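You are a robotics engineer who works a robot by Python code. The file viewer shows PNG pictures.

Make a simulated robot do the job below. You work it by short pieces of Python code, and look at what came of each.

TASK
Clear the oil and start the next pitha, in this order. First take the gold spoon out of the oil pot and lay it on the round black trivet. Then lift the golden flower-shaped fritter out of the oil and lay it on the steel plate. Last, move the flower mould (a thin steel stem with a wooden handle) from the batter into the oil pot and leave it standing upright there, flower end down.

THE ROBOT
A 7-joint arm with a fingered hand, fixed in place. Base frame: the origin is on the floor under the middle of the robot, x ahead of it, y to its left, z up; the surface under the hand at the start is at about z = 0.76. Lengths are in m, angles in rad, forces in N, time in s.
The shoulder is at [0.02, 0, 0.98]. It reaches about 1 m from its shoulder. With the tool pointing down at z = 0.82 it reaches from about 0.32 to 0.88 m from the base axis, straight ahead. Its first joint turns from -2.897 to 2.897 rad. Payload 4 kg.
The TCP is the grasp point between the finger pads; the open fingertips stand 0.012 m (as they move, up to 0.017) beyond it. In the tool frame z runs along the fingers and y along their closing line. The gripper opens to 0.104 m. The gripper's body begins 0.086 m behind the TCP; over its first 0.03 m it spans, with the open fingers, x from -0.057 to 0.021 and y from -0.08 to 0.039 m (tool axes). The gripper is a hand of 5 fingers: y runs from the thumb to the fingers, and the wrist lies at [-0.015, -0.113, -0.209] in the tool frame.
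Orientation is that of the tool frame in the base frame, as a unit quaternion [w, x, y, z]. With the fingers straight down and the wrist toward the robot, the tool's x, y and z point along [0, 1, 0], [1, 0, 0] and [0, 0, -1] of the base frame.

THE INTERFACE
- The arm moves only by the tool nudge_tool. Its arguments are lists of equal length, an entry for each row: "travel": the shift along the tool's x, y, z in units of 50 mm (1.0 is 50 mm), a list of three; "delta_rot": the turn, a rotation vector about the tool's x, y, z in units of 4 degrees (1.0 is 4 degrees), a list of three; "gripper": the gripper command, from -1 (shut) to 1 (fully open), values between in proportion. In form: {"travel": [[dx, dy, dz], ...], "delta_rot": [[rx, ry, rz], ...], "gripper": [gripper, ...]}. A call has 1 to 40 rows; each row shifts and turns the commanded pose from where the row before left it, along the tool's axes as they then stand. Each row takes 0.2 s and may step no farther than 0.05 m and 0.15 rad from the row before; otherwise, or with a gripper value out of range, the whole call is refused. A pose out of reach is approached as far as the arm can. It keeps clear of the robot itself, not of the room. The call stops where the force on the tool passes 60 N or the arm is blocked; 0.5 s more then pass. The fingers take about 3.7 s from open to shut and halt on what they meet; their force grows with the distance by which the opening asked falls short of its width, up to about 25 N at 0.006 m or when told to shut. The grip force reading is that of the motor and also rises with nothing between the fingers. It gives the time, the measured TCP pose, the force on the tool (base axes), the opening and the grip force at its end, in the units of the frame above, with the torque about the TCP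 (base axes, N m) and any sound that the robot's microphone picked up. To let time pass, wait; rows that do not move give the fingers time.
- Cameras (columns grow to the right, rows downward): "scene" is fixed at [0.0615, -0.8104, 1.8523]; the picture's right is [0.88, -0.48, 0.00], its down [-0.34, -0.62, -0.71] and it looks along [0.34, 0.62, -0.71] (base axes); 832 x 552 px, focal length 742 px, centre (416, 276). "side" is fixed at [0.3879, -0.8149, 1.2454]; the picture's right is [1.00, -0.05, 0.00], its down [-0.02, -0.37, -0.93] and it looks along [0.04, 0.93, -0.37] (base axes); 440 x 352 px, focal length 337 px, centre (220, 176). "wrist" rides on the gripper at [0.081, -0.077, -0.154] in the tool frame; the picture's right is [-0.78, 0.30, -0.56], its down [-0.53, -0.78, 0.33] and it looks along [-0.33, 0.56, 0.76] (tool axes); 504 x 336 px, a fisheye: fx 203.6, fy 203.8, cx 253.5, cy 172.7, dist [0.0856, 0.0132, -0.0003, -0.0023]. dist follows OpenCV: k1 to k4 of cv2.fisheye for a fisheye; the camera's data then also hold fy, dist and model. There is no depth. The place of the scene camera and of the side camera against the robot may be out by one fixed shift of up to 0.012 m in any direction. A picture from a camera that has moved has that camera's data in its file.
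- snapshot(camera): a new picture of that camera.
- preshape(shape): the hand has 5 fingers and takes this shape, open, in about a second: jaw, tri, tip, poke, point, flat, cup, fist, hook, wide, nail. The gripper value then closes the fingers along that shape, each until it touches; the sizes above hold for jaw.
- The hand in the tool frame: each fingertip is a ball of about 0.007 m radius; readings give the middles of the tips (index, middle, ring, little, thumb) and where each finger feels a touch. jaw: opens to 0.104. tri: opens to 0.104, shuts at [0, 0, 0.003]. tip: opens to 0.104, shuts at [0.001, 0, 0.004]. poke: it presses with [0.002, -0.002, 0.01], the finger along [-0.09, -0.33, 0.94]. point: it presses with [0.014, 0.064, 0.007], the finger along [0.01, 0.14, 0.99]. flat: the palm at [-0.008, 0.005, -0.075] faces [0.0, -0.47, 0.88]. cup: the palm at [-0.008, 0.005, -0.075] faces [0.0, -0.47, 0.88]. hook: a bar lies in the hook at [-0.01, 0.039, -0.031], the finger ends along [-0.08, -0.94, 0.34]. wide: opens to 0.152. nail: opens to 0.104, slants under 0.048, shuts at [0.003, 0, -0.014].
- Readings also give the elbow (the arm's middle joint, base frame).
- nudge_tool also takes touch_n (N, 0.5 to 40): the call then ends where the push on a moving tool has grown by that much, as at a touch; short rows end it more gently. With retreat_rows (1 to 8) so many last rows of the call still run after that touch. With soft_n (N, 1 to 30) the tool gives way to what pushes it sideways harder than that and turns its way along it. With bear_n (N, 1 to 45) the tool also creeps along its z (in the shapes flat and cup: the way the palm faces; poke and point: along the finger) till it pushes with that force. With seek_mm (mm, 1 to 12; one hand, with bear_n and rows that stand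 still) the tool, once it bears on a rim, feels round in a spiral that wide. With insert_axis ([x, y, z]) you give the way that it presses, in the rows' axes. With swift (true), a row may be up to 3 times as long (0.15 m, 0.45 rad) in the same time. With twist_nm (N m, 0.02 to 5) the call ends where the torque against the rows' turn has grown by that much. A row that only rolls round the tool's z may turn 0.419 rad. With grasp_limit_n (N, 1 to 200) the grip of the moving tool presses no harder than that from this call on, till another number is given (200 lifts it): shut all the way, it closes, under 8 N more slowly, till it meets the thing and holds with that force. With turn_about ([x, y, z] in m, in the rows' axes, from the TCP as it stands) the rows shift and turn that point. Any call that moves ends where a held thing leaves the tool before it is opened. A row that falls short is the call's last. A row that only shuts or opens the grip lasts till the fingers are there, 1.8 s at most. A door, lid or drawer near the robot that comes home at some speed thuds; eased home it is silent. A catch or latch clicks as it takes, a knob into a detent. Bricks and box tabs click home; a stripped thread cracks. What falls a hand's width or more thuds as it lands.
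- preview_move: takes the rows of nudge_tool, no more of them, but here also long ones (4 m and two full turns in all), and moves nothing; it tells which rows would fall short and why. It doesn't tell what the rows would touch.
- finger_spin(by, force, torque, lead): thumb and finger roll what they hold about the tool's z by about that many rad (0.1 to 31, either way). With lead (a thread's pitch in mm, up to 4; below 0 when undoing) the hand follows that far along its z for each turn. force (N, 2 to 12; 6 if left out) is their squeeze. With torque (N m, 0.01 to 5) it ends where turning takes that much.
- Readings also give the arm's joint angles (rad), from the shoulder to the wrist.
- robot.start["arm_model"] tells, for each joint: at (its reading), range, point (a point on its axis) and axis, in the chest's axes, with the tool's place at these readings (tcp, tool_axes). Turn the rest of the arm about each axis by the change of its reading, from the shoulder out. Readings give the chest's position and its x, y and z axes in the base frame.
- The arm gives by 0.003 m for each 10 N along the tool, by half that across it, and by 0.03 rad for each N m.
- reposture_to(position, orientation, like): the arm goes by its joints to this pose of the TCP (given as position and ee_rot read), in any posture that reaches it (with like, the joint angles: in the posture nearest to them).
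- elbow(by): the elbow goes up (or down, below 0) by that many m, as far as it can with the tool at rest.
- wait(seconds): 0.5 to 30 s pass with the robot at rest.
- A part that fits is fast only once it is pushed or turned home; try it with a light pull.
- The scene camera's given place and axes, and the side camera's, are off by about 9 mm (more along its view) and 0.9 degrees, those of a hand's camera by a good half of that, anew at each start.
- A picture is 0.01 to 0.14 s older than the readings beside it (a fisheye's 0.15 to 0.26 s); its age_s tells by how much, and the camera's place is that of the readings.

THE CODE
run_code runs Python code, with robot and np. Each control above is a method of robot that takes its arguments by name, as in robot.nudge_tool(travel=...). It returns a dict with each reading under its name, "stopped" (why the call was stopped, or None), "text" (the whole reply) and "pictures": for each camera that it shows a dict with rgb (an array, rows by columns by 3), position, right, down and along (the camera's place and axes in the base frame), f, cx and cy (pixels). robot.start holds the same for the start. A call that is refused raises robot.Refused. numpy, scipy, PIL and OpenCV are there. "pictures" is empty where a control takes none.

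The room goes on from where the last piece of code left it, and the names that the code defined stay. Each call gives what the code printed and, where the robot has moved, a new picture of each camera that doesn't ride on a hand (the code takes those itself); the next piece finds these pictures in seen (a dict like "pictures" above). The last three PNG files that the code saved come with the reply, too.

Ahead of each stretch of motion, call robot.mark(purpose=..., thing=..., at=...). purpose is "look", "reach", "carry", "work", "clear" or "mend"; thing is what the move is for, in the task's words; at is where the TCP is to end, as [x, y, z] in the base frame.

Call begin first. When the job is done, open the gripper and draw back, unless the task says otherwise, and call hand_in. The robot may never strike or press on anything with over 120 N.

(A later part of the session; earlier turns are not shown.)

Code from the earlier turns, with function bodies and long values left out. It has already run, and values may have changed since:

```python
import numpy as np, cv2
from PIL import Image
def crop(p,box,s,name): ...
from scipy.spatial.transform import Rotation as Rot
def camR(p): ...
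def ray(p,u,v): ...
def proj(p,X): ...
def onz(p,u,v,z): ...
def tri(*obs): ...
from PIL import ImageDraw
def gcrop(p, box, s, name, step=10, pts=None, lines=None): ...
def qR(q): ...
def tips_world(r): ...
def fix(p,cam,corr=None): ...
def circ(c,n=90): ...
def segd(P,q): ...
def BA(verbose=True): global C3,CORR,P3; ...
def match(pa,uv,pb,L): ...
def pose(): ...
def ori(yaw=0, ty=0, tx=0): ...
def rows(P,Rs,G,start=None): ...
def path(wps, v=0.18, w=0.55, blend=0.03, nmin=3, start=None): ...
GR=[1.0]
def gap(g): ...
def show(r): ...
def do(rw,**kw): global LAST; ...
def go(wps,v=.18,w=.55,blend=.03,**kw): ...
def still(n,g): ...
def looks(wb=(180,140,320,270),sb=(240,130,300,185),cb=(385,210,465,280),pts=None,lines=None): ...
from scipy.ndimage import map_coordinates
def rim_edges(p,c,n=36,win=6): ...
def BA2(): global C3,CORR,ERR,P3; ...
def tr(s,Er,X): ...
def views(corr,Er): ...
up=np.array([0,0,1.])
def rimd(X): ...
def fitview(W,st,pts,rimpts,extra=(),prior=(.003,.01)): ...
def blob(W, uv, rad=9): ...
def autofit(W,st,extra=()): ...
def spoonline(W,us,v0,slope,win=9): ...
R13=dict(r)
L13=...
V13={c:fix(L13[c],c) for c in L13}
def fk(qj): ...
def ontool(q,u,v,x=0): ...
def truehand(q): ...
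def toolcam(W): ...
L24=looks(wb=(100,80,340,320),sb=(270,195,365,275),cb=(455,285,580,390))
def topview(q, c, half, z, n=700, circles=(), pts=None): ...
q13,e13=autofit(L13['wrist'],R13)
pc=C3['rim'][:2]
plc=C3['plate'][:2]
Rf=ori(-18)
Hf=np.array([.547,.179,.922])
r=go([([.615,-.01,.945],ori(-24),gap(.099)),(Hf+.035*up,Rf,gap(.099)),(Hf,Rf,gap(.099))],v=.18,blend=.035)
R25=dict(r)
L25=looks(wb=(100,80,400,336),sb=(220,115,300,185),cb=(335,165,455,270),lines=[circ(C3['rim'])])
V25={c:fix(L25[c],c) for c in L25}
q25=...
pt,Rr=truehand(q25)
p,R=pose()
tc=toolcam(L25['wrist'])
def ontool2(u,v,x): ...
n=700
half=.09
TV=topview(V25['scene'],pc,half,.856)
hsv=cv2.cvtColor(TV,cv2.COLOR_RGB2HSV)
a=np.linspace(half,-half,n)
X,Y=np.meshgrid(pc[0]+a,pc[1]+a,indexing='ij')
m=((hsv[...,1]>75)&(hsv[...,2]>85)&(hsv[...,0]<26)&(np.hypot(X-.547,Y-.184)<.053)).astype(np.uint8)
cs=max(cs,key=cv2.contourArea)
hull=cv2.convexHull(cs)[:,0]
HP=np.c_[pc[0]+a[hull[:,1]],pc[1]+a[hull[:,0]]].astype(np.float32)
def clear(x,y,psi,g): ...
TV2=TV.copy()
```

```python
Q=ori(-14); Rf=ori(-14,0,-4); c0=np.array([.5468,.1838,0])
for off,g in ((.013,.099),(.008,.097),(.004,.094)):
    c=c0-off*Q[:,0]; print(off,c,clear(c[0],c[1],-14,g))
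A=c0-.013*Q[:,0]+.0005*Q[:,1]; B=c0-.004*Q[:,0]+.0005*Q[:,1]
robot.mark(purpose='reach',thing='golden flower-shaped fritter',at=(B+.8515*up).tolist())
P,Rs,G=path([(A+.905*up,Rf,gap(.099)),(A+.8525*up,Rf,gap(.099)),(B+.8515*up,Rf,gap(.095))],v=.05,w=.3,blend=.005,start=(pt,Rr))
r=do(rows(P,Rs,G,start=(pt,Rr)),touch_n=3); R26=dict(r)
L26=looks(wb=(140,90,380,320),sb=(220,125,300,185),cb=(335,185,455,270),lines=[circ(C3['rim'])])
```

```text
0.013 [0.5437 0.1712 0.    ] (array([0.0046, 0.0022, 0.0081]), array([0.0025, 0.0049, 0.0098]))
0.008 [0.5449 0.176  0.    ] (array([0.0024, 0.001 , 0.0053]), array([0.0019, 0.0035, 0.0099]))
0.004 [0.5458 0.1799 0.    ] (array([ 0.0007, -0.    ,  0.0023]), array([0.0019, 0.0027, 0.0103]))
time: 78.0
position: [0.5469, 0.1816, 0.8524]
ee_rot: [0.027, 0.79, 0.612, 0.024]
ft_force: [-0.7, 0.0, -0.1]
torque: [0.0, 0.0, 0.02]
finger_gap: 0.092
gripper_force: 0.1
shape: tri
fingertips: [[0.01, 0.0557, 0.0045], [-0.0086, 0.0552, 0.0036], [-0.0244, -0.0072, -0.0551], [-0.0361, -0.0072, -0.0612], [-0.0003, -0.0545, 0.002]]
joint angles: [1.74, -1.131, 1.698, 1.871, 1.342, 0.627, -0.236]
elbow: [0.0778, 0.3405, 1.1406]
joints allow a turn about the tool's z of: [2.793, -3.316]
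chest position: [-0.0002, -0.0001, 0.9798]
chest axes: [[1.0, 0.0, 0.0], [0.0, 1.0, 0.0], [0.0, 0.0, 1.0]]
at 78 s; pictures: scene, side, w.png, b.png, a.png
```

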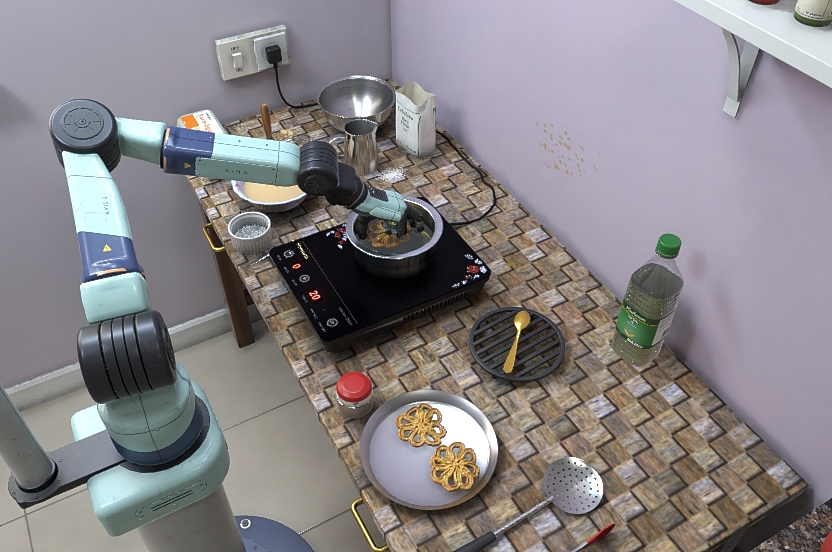

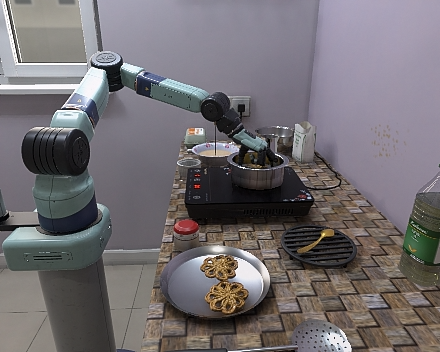

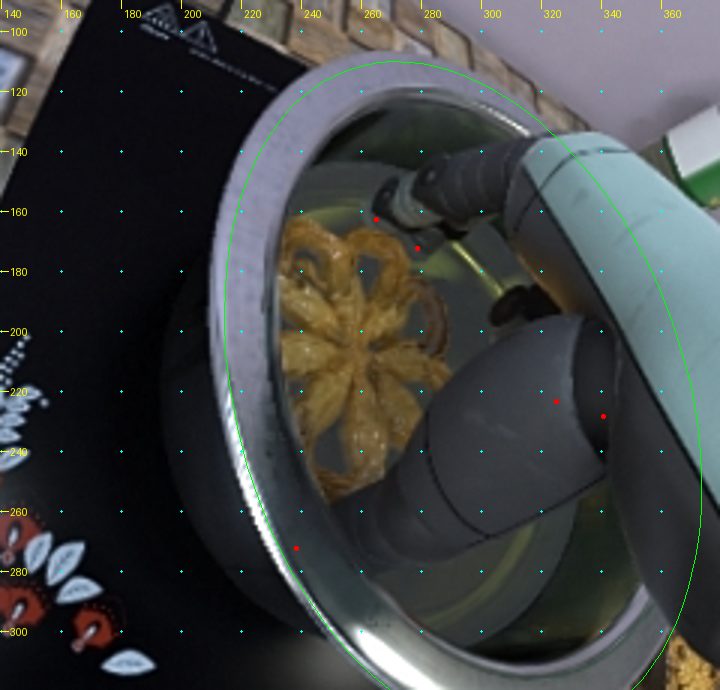

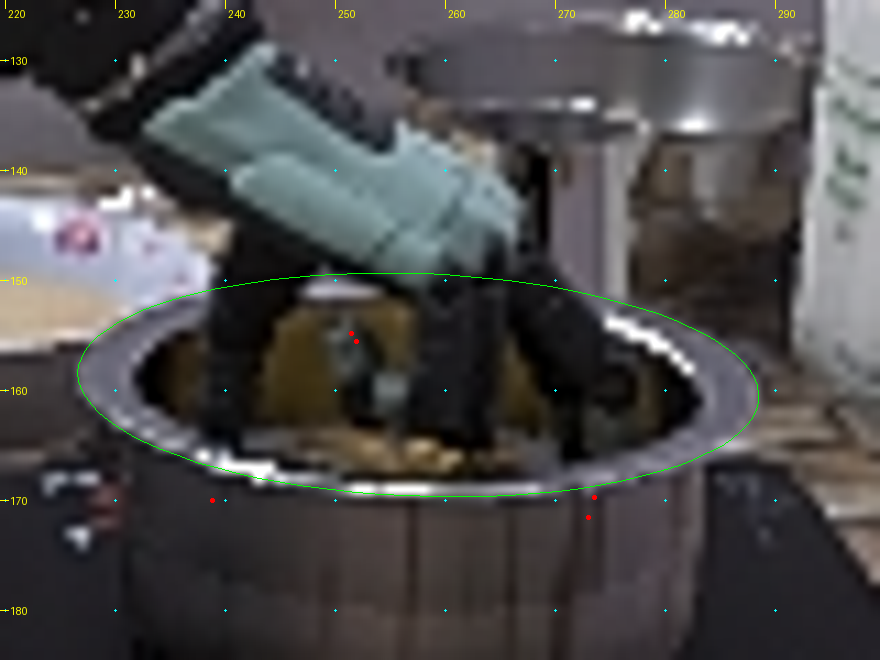

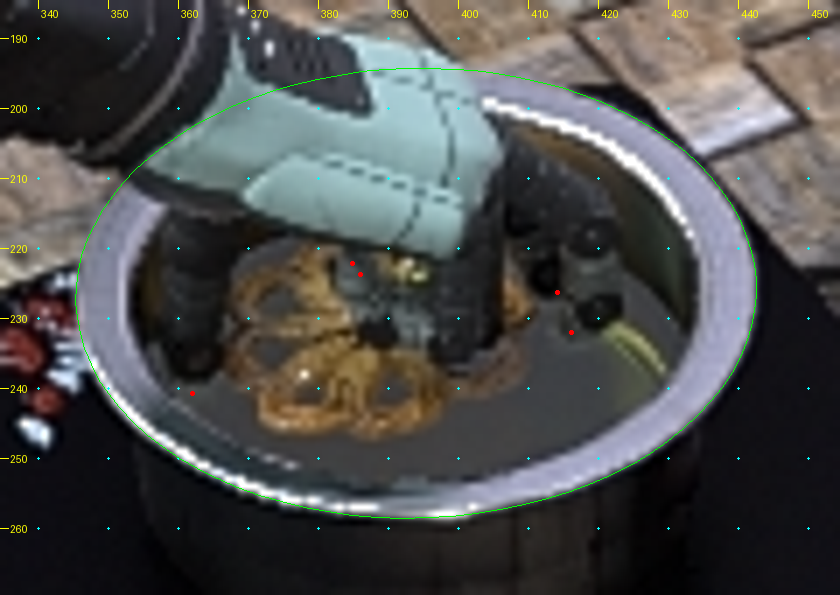

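```python
r=do(still(2,-1),grasp_limit_n=3); R27=dict(r)
L27=looks(wb=(200,130,330,290),sb=(220,125,300,185),cb=(335,185,455,270))
```

```text
time: 79.8
position: [0.547, 0.1814, 0.8525]
ee_rot: [0.027, 0.79, 0.612, 0.024]
ft_force: [-0.5, -1.4, 0.7]
mean force: [0.06, -0.04, 0.0]
torque: [0.0, 0.02, 0.01]
finger_gap: 0.0827
gripper_force: 3.4
shape: tri
fingertips: [[0.0089, 0.0491, 0.0035], [-0.0085, 0.0432, 0.0043], [-0.0245, -0.0059, -0.06], [-0.0373, -0.0075, -0.0671], [-0.0001, -0.0508, 0.0033]]
touch: [[0.0082, 0.0444, -0.0031], [-0.0089, 0.0378, 0.004], -, -, [-0.0002, -0.0445, -0.0034]]
joint angles: [1.74, -1.131, 1.698, 1.871, 1.342, 0.627, -0.237]
elbow: [0.0778, 0.3405, 1.1406]
joints allow a turn about the tool's z of: [2.793, -3.316]
chest position: [-0.0002, -0.0001, 0.9798]
chest axes: [[1.0, 0.0, 0.0], [0.0, 1.0, 0.0], [0.0, 0.0, 1.0]]
at 80 s; pictures: scene, side, w.png, b.png, a.png
```

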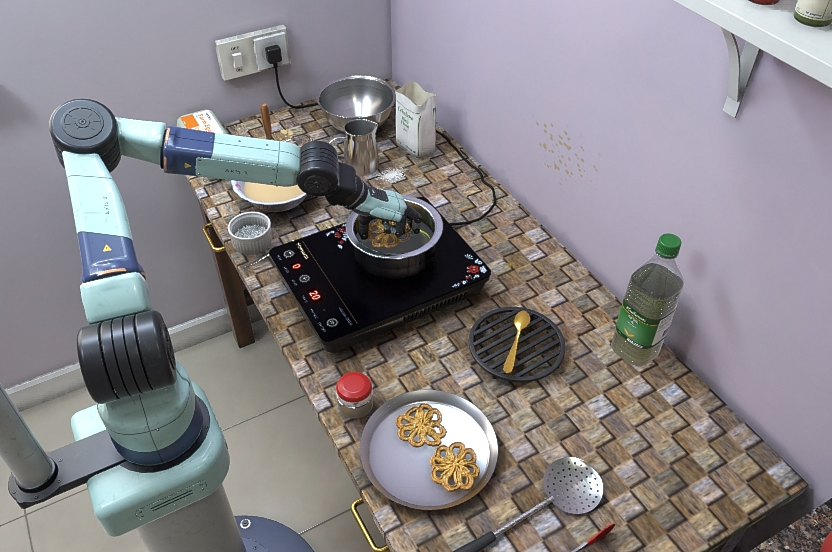

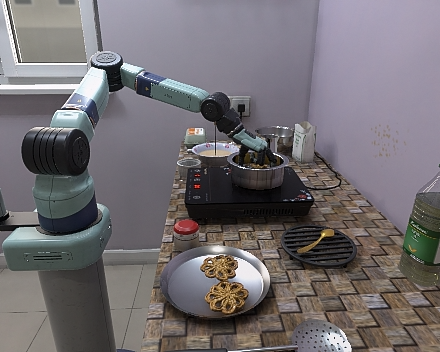

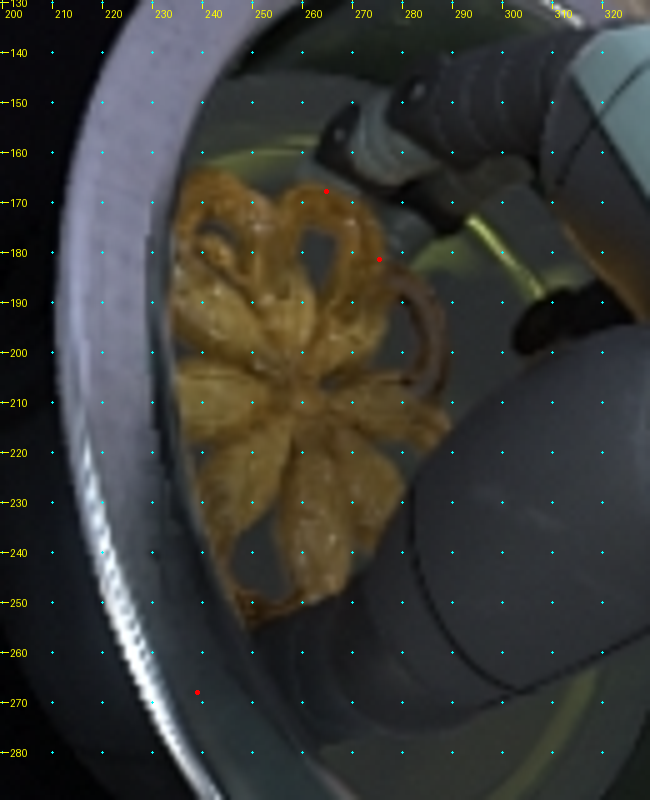

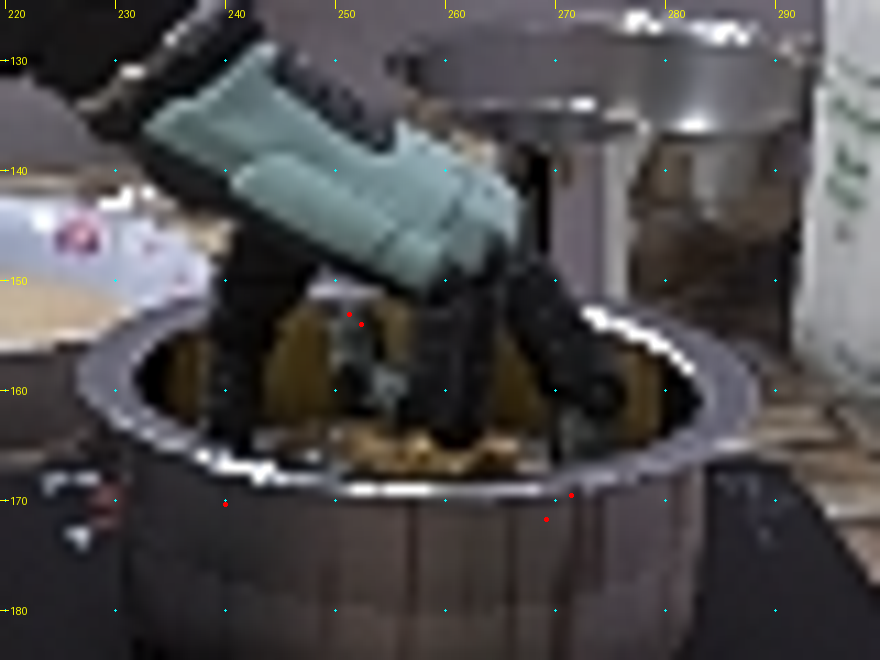

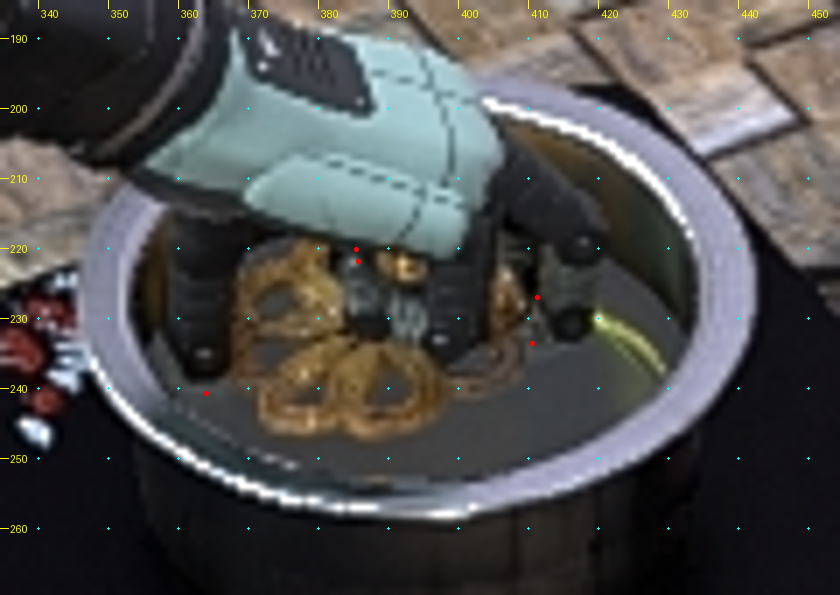

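```python
p,R=pose()
robot.mark(purpose='carry',thing='golden flower-shaped fritter',at=[.347,-.251,.775])
r=go([(p+[-.001,-.012,.018],R,-1),(p+[-.002,-.022,.085],R,-1)],v=.07,blend=.01); R28=dict(r)
L28=looks(wb=(190,130,330,290),sb=(220,115,300,175),cb=(335,165,455,260))
```

```text
time: 82.2
position: [0.5474, 0.1601, 0.9362]
ee_rot: [0.027, 0.79, 0.612, 0.024]
ft_force: [0.5, -0.4, -0.6]
torque: [-0.02, -0.01, -0.04]
finger_gap: 0.0827
gripper_force: 3.3
shape: tri
fingertips: [[0.0089, 0.0491, 0.0035], [-0.0085, 0.0432, 0.0043], [-0.025, -0.0062, -0.0611], [-0.0373, -0.0075, -0.0671], [-0.0001, -0.0508, 0.0033]]
touch: [[0.0082, 0.0438, -0.0032], [-0.0095, 0.0375, 0.0038], -, -, [0.0002, -0.0431, -0.0037]]
joint angles: [1.724, -1.037, 1.529, 1.834, 1.192, 0.766, -0.218]
elbow: [0.0716, 0.3235, 1.1714]
joints allow a turn about the tool's z of: [2.618, -3.316]
chest position: [-0.0002, -0.0001, 0.9798]
chest axes: [[1.0, 0.0, 0.0], [0.0, 1.0, 0.0], [0.0, 0.0, 1.0]]
at 82 s; pictures: scene, side, w.png, b.png, a.png
```

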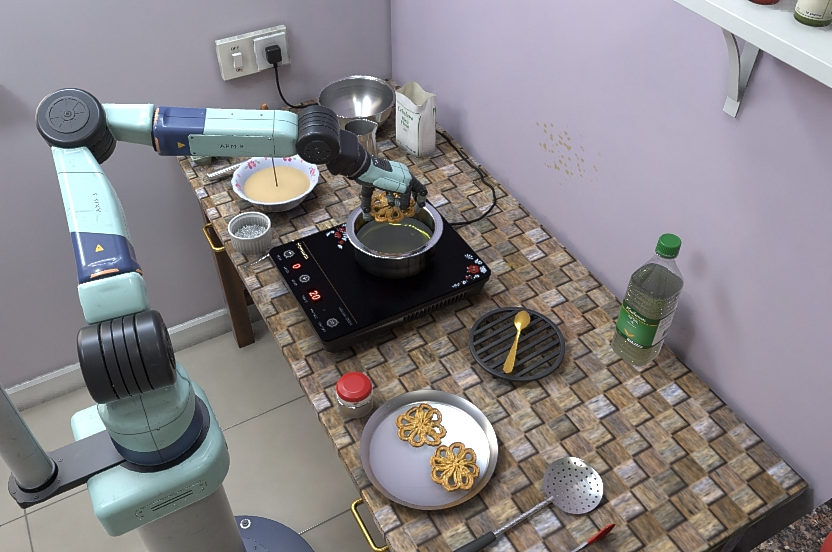

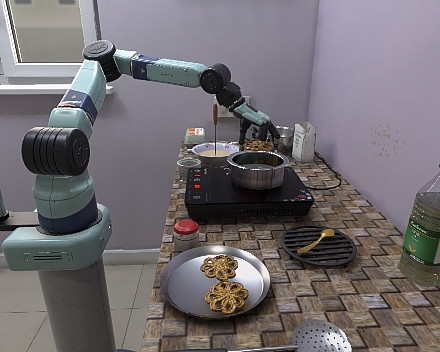

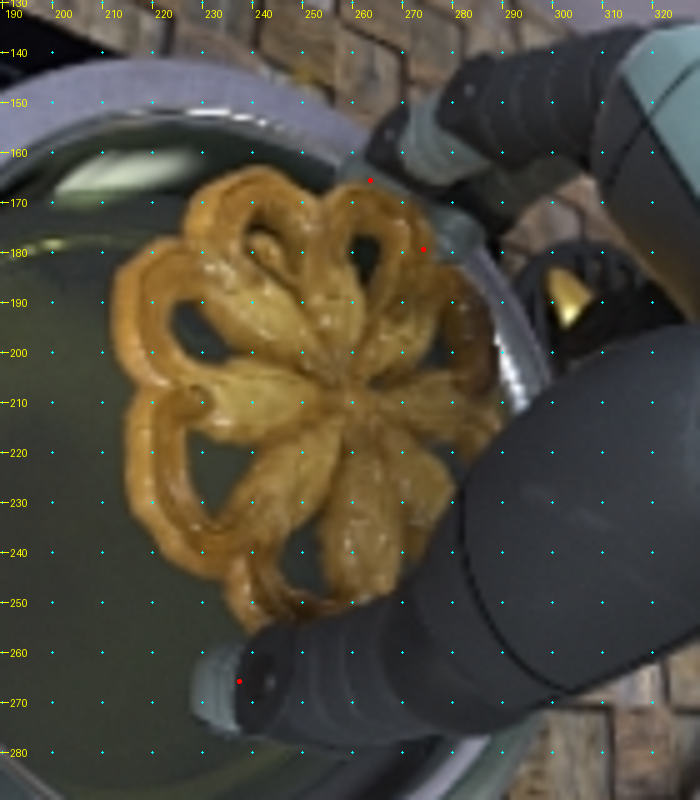

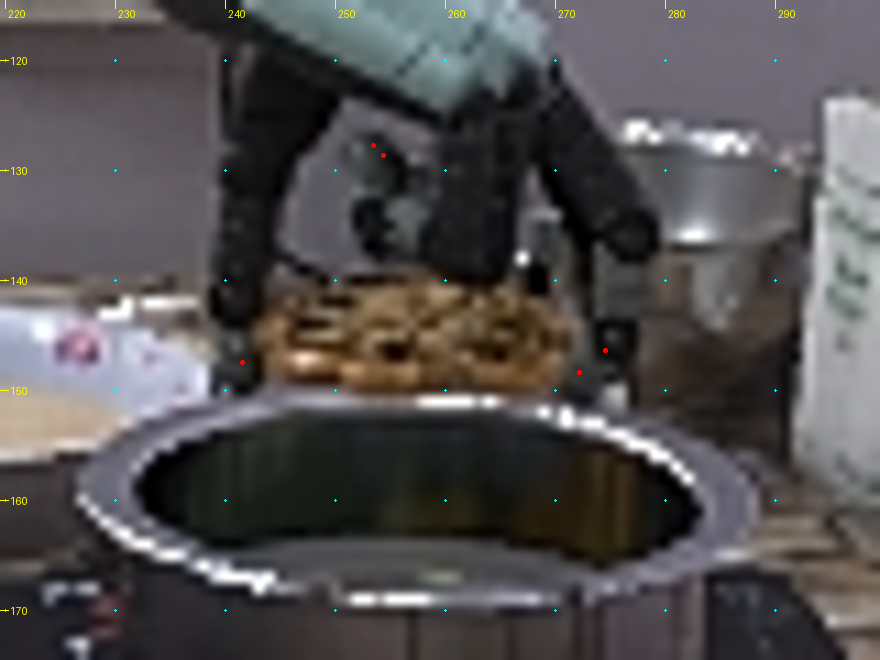

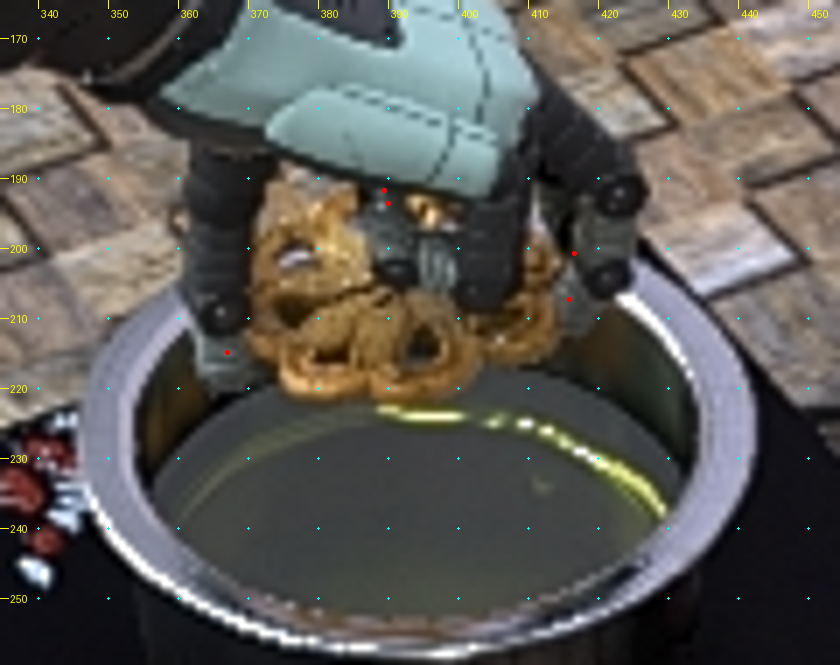

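```python
tc=toolcam(L28['wrist']); o,d=ray(tc,259,209.5); fc=o+d*(-.006-o[2])/d[2]; print('fritter in tool',fc)
cnt=cs[::12,0]; OUT=np.c_[pc[0]+a[cnt[:,1]],pc[1]+a[cnt[:,0]]]-[.5465,.1847]
half2=.13; TV=topview(fix(L28['scene'],'scene'),plc,half2,.766); hsv=cv2.cvtColor(TV,cv2.COLOR_RGB2HSV)
a2=np.linspace(half2,-half2,700); X2,Y2=np.meshgrid(plc[0]+a2,plc[1]+a2,indexing='ij')
m2=((hsv[...,1]>80)&(hsv[...,2]>70)&(hsv[...,0]<28)&(np.hypot(X2-plc[0],Y2-plc[1])<.099)).astype(np.uint8)
m2=cv2.morphologyEx(m2,cv2.MORPH_OPEN,np.ones((5,5)))
cc,_=cv2.findContours(m2,cv2.RETR_EXTERNAL,cv2.CHAIN_APPROX_NONE); m2[:]=0; cv2.drawContours(m2,[c for c in cc if cv2.contourArea(c)>3000],-1,1,-1)
from scipy.ndimage import distance_transform_edt as edt
px=2*half2/699; D=(edt(1-m2)-edt(m2))*px
def dist(Pp): return map_coordinates(D,[(plc[0]+half2-Pp[:,0])/px,(plc[1]+half2-Pp[:,1])/px],order=1,mode='nearest')
RES={}
for psi in (-45,-55,-65,-75,-85):
    Q2=Rot.from_euler('z',psi+14,degrees=True).as_matrix()[:2,:2]; O=OUT@Q2.T; b=None
    F=((np.array([[0,-.057,0],[.009,.056,0],[-.009,.056,0]])-fc)@ori(psi).T)[:,:2]
    for x in np.arange(.335,.365,.001):
        for y in np.arange(-.28,-.235,.001):
            Pp=O+[x,y]; s1=dist(Pp).min(); s2=.098-np.linalg.norm(Pp-plc,axis=1).max(); s3=dist(F+[x,y]).min()-.008; s4=.1-.008-np.linalg.norm(F+[x,y]-plc,axis=1).max()
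            s_=min(s1,s2,s3,s4)
            if b is None or s_>b[0]: b=(s_,x,y,s1,s2,s3,s4)
    RES[psi]=b; print(psi,np.round(b,4))
```

```text
fritter in tool [ 0.0038 -0.0008 -0.006 ]
-45 [-0.0112  0.345  -0.27   -0.0084 -0.0112 -0.0108 -0.006 ]
-55 [-0.0061  0.347  -0.264  -0.0061 -0.0056 -0.0057  0.0008]
-65 [-0.0026  0.347  -0.255  -0.0017 -0.0026 -0.0015  0.0038]
-75 [-0.0002  0.348  -0.246  -0.0002 -0.0002  0.0035  0.0061]
-85 [ 0.0001  0.348  -0.25    0.0001  0.0002  0.0149  0.0031]
at 82 s; pictures: none, as the robot has not moved
```

```python
Rq=ori(-80,0,-2); Cq=np.array([.3462,-.248,0]); Gq=Cq-Rq@fc; Gq[2]=.774
robot.mark(purpose='carry',thing='golden flower-shaped fritter',at=Gq.tolist())
wps=[([.47,0,.942],ori(-40,0,-3.5),-1),([Gq[0]+.02,Gq[1]+.02,.865],ori(-77,0,-2),-1),(Gq+.03*up,Rq,-1)]
rw=rows(*path(wps,v=.14,w=.45,blend=.04)); pv=robot.preview_move(**rw)['text']; print(len(rw['gripper']),pv)
if pv.startswith('every row'):
    r=do(rw); R29=dict(r)
    L29=looks(wb=(120,100,380,336),sb=(150,225,270,325),cb=(335,375,505,520),lines=[circ(C3['plate'])])
```

```text
22 every row is in reach
fingertips at the last pose, as now bent (base frame): [[0.36, -0.298, 0.802], [0.342, -0.295, 0.801], [0.317, -0.248, 0.865], [0.305, -0.249, 0.87], [0.334, -0.202, 0.799]]
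time: 87.1
position: [0.3446, -0.2502, 0.8032]
ee_rot: [0.015, 0.996, 0.089, 0.001]
ft_force: [-0.3, 0.1, -0.8]
torque: [-0.02, -0.05, -0.01]
finger_gap: 0.0827
gripper_force: 3.2
shape: tri
fingertips: [[0.0089, 0.0491, 0.0035], [-0.0085, 0.0432, 0.0043], [-0.025, -0.0062, -0.0611], [-0.0373, -0.0075, -0.0671], [-0.0001, -0.0508, 0.0033]]
touch: [[0.0075, 0.044, -0.0034], [-0.0087, 0.0382, 0.0044], -, -, [-0.0007, -0.0441, -0.0037]]
joint angles: [2.452, -1.082, 1.702, 2.276, 1.389, 0.497, -0.192]
elbow: [0.2785, 0.2142, 1.1563]
joints allow a turn about the tool's z of: [2.094, 0.0]
chest position: [-0.0002, -0.0001, 0.9798]
chest axes: [[1.0, 0.0, 0.0], [0.0, 1.0, 0.0], [0.0, 0.0, 1.0]]
at 87 s; pictures: scene, side, w.png, b.png, a.png
```

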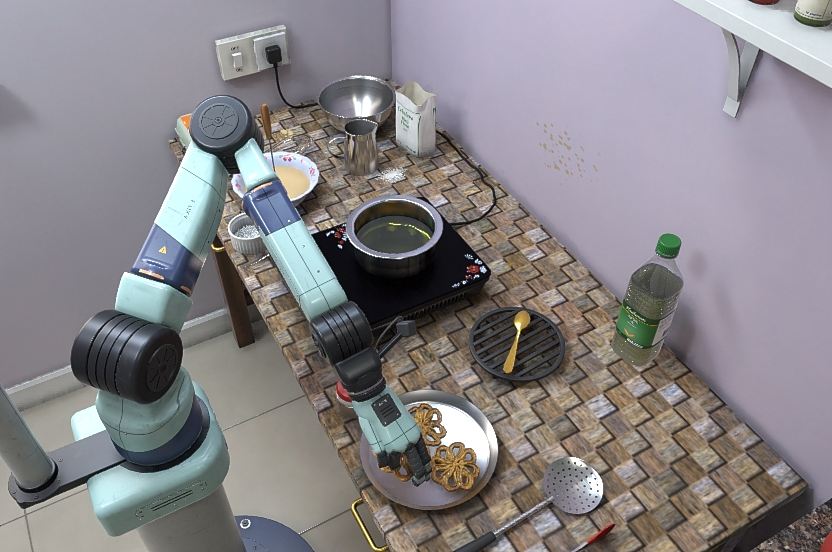

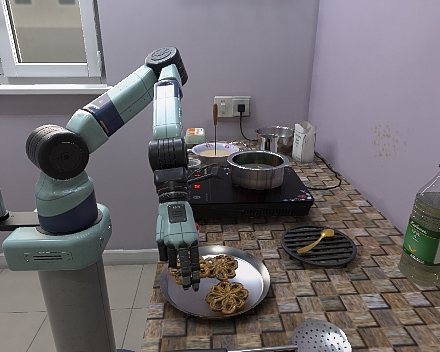

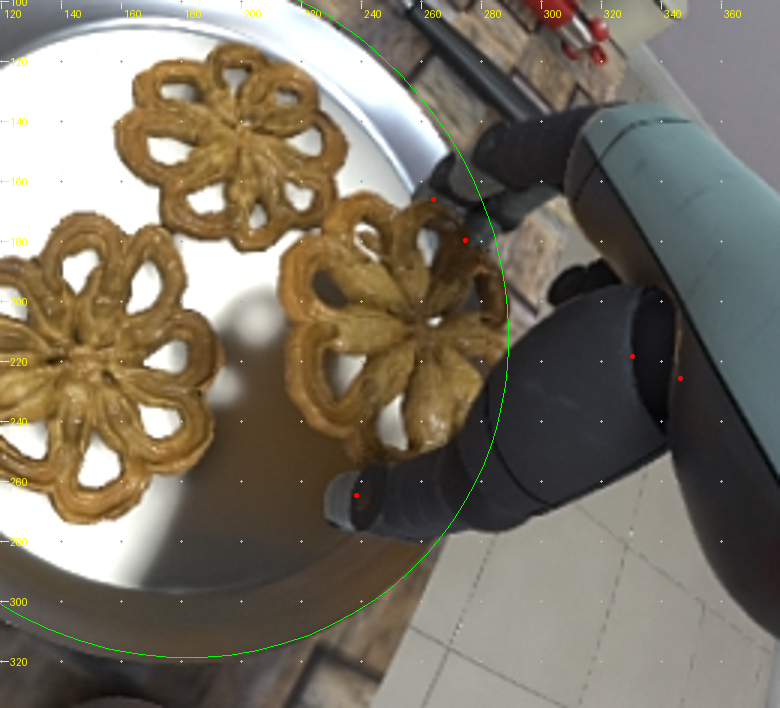

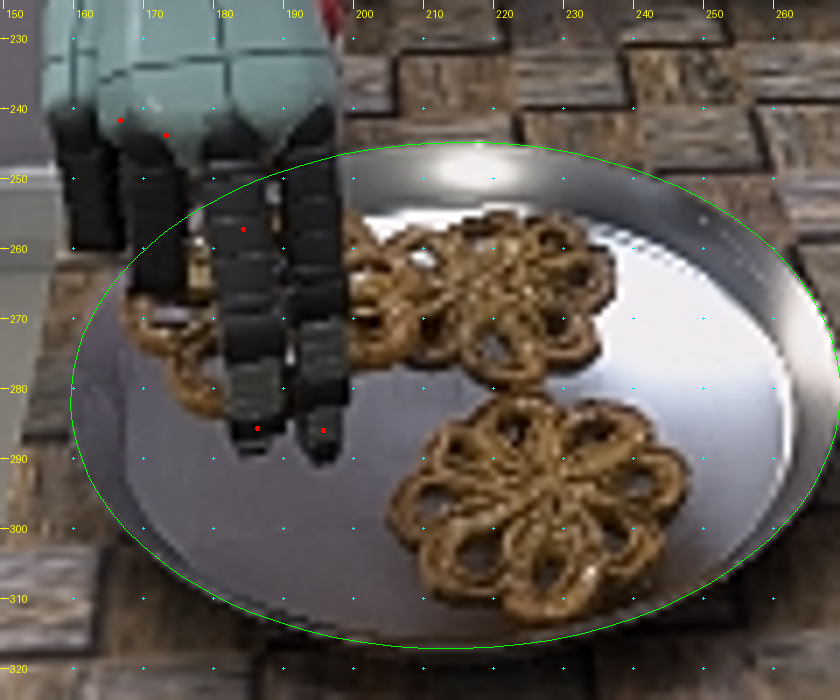

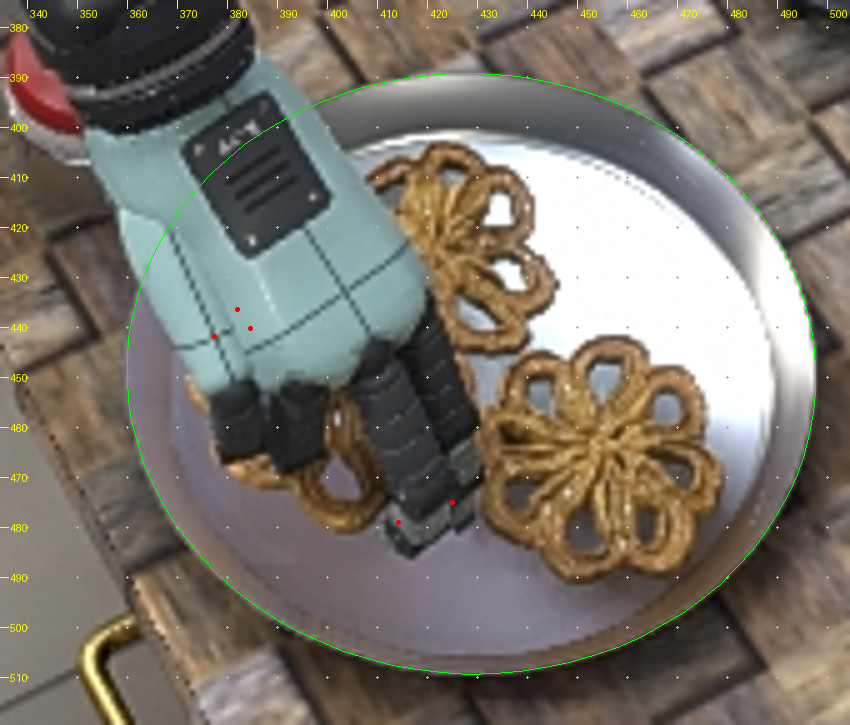

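```python
q29,e29=fitview(L29['wrist'],R29,{'f1':(147,219),'f2':(200,146)},{'plate':[(182,319),(238,109),(130,307)]},prior=(.002,.007))
pt,Rr=truehand(q29); p,R=pose(); print(pt,p, pt+Rr@fc)
A1=topview(q29,plc,.13,.7665,circles=[(*plc,.097)]); A2=topview(q29,plc,.13,pt[2]+.003)
Q2=Rot.from_euler('z',-66,degrees=True).as_matrix()[:2,:2]; O=OUT@Q2.T+(pt+Rr@fc)[:2]
pp=np.c_[(plc[1]+.13-O[:,1])/px,(plc[0]+.13-O[:,0])/px].astype(np.int32)
for A_ in (A1,A2): cv2.polylines(A_,[pp],True,(255,0,0),1)
Image.fromarray(np.hstack([A1,A2])).save('a.png')
```

```text
err [-0.0024 -0.0025  0.003   0.0021 -0.0008 -0.0004] rms 1.537502711592024
[ 0.3424 -0.2512  0.8071] [ 0.3446 -0.2502  0.8032] [ 0.3459 -0.2496  0.8131]
at 87 s; pictures: a.png
```

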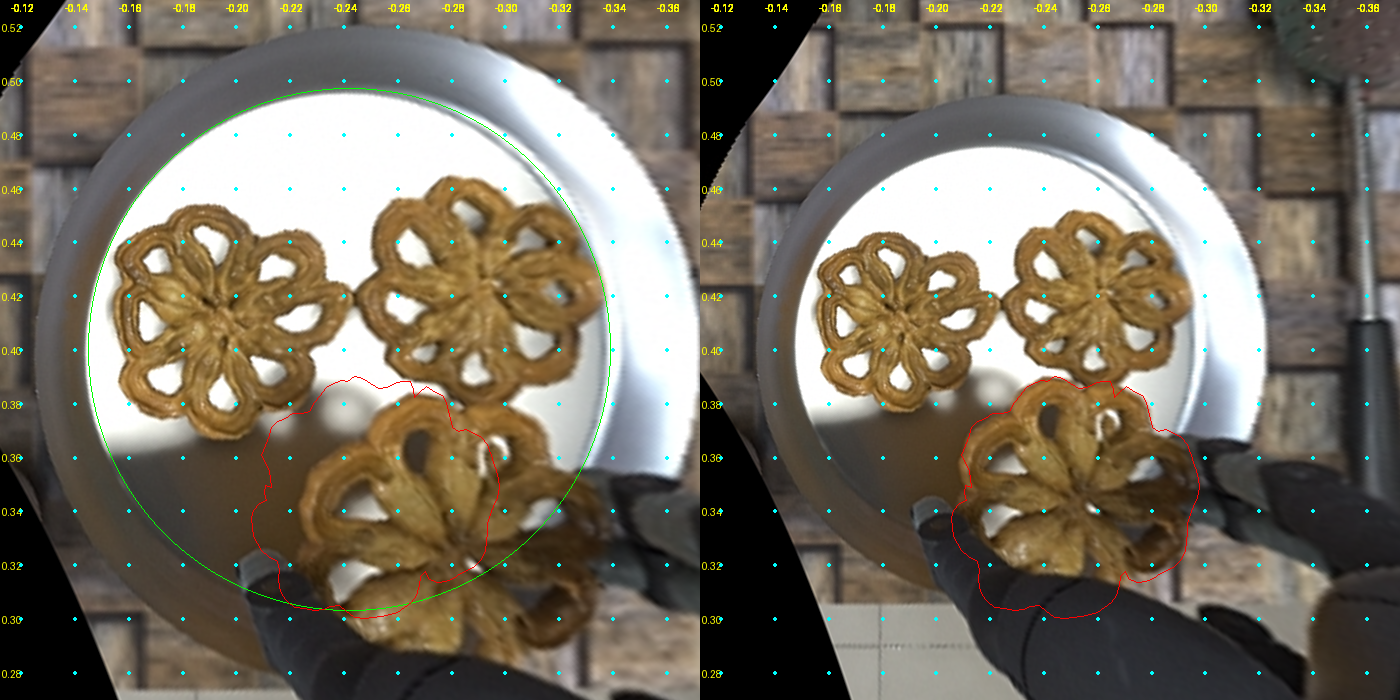

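```python
P=[p+np.array([.001*min(1,d/.015),0,-d]) for d in (.004,.009,.014,.019,.023,.026,.028,.030,.032)]
r=do(rows(P,[R]*len(P),[-1]*len(P)),touch_n=1.5); R30=dict(r)
L30=looks(wb=(120,80,380,336),sb=(150,225,270,325),cb=(335,375,505,520),lines=[circ(C3['plate'])])
```

```text
time: 89.7
position: [0.3441, -0.253, 0.773]
ee_rot: [0.014, 0.996, 0.089, 0.001]
ft_force: [-0.6, 0.0, 1.1]
torque: [0.02, -0.01, -0.02]
finger_gap: 0.0826
gripper_force: 2.8
shape: tri
fingertips: [[0.0089, 0.0491, 0.0035], [-0.0085, 0.0432, 0.0043], [-0.025, -0.0062, -0.0611], [-0.0373, -0.0075, -0.0671], [-0.0001, -0.0508, 0.0033]]
touch: [[0.0084, 0.044, -0.0028], [-0.0086, 0.0381, 0.0032], -, -, [0.001, -0.0454, -0.0022]]
joint angles: [2.506, -1.093, 1.815, 2.276, 1.529, 0.429, -0.284]
elbow: [0.2894, 0.1988, 1.1528]
joints allow a turn about the tool's z of: [0.0, 0.0]
chest position: [-0.0002, -0.0001, 0.9798]
chest axes: [[1.0, 0.0, 0.0], [0.0, 1.0, 0.0], [0.0, 0.0, 1.0]]
stopped in row 9: the force on the tool changed by as much as was asked; the commanded pose now lies on the row's line, as far along as the tool got
at 90 s; pictures: scene, side, w.png, b.png, a.png
```

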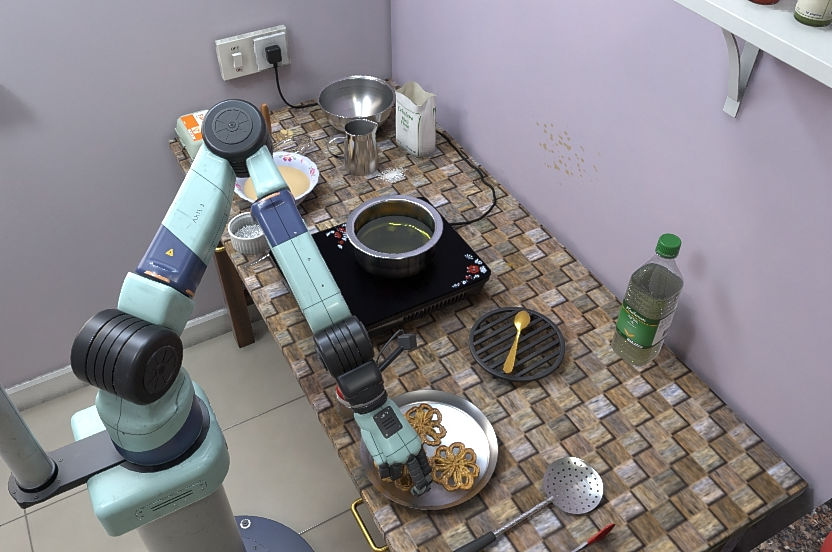

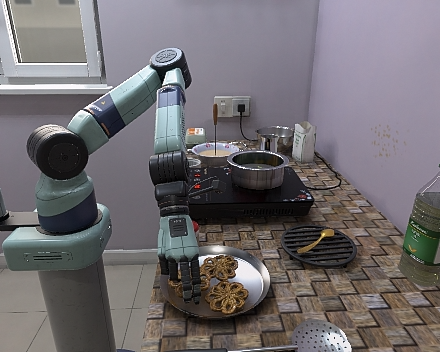

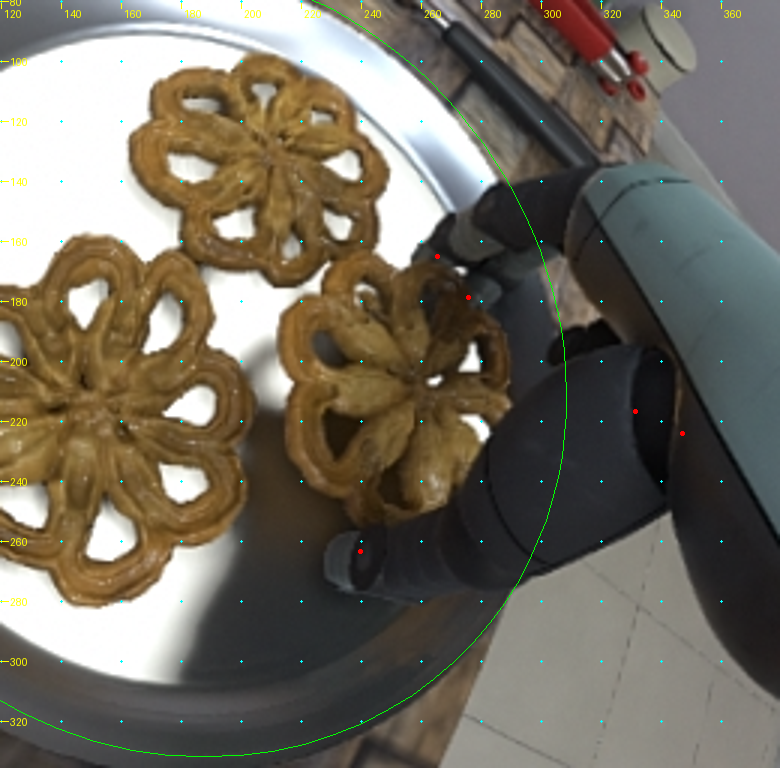

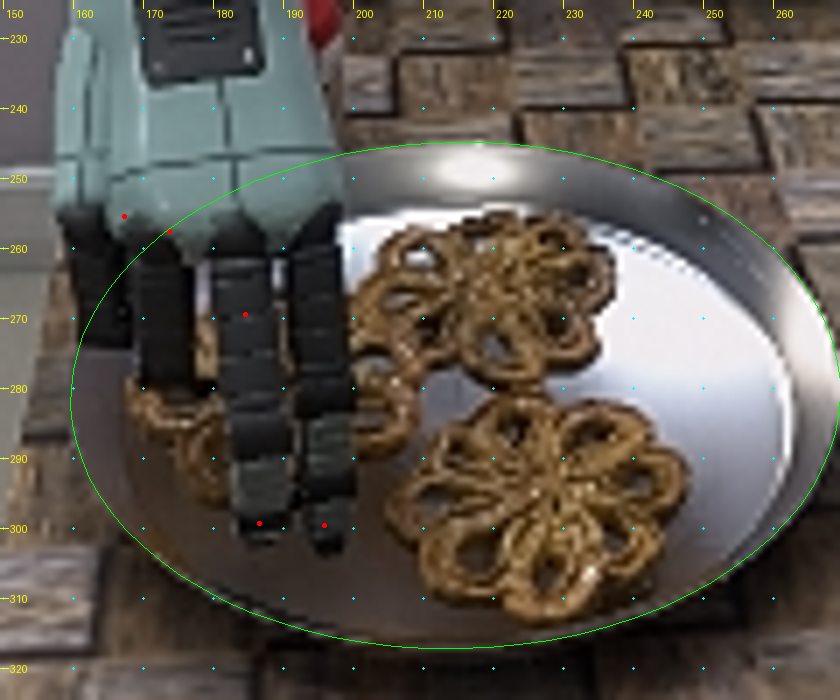

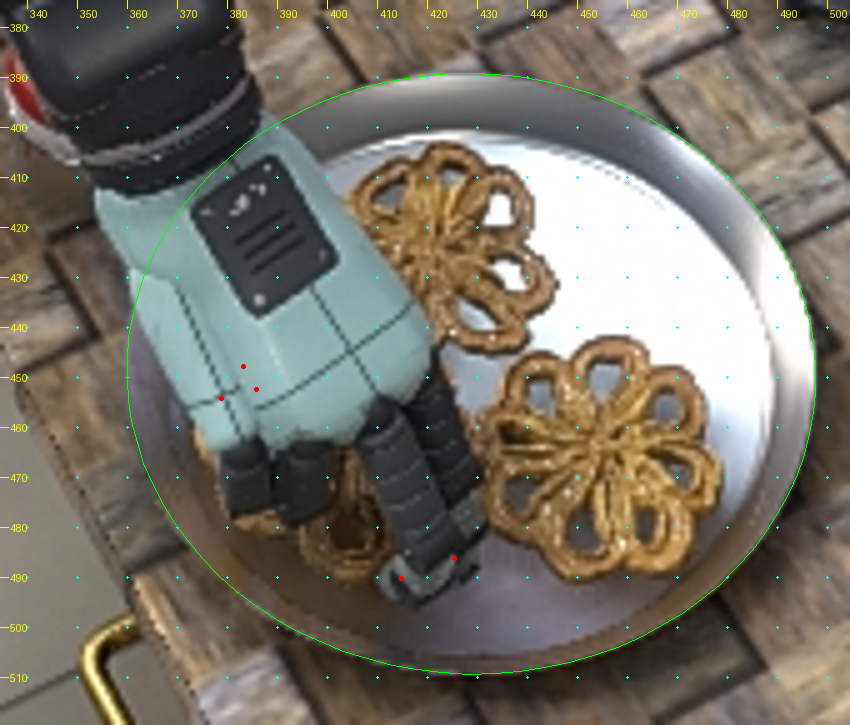

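```python
p,R=pose()
tg=p+[.02,.03,.11]
robot.mark(purpose='clear',thing='golden flower-shaped fritter',at=tg.tolist())
r=do(still(1,gap(.098)))
r=go([(p+.04*up,R,gap(.098)),(tg,ori(-70),gap(.092))],v=.12,blend=.02); R31=dict(r)
L31=looks(wb=(100,100,380,336),sb=(150,225,270,325),cb=(335,375,505,520))
```

```text
time: 91.2
position: [0.3441, -0.253, 0.773]
ee_rot: [0.015, 0.996, 0.089, 0.001]
ft_force: [0.1, -0.4, 0.1]
mean force: [-0.11, 0.13, 0.25]
torque: [0.05, 0.02, 0.0]
finger_gap: 0.0973
gripper_force: 0.1
shape: tri
fingertips: [[0.009, 0.0549, 0.0041], [-0.0089, 0.0558, 0.0036], [-0.0252, -0.0071, -0.0563], [-0.0376, -0.0073, -0.0627], [-0.0006, -0.0576, 0.003]]
joint angles: [2.506, -1.094, 1.815, 2.276, 1.531, 0.428, -0.286]
elbow: [0.2913, 0.2024, 1.1523]
joints allow a turn about the tool's z of: [0.0, 0.0]
chest position: [-0.0002, -0.0001, 0.9798]
chest axes: [[1.0, 0.0, 0.0], [0.0, 1.0, 0.0], [0.0, 0.0, 1.0]]
time: 93.3
position: [0.363, -0.2225, 0.8848]
ee_rot: [0.001, 0.985, 0.174, 0.0]
ft_force: [0.4, -0.1, -0.3]
torque: [-0.03, 0.01, 0.0]
finger_gap: 0.0938
gripper_force: 0.0
shape: tri
fingertips: [[0.0078, 0.0504, 0.0051], [-0.0088, 0.0524, 0.0035], [-0.0249, -0.0069, -0.0567], [-0.0358, -0.0077, -0.0625], [0.0002, -0.052, 0.0042]]
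joint angles: [2.29, -0.979, 1.443, 2.232, 1.141, 0.667, -0.194]
elbow: [0.2266, 0.2362, 1.192]
joints allow a turn about the tool's z of: [2.443, -1.396]
chest position: [-0.0002, -0.0001, 0.9798]
chest axes: [[1.0, 0.0, 0.0], [0.0, 1.0, 0.0], [0.0, 0.0, 1.0]]
at 93 s; pictures: scene, side, w.png, b.png, a.png
```

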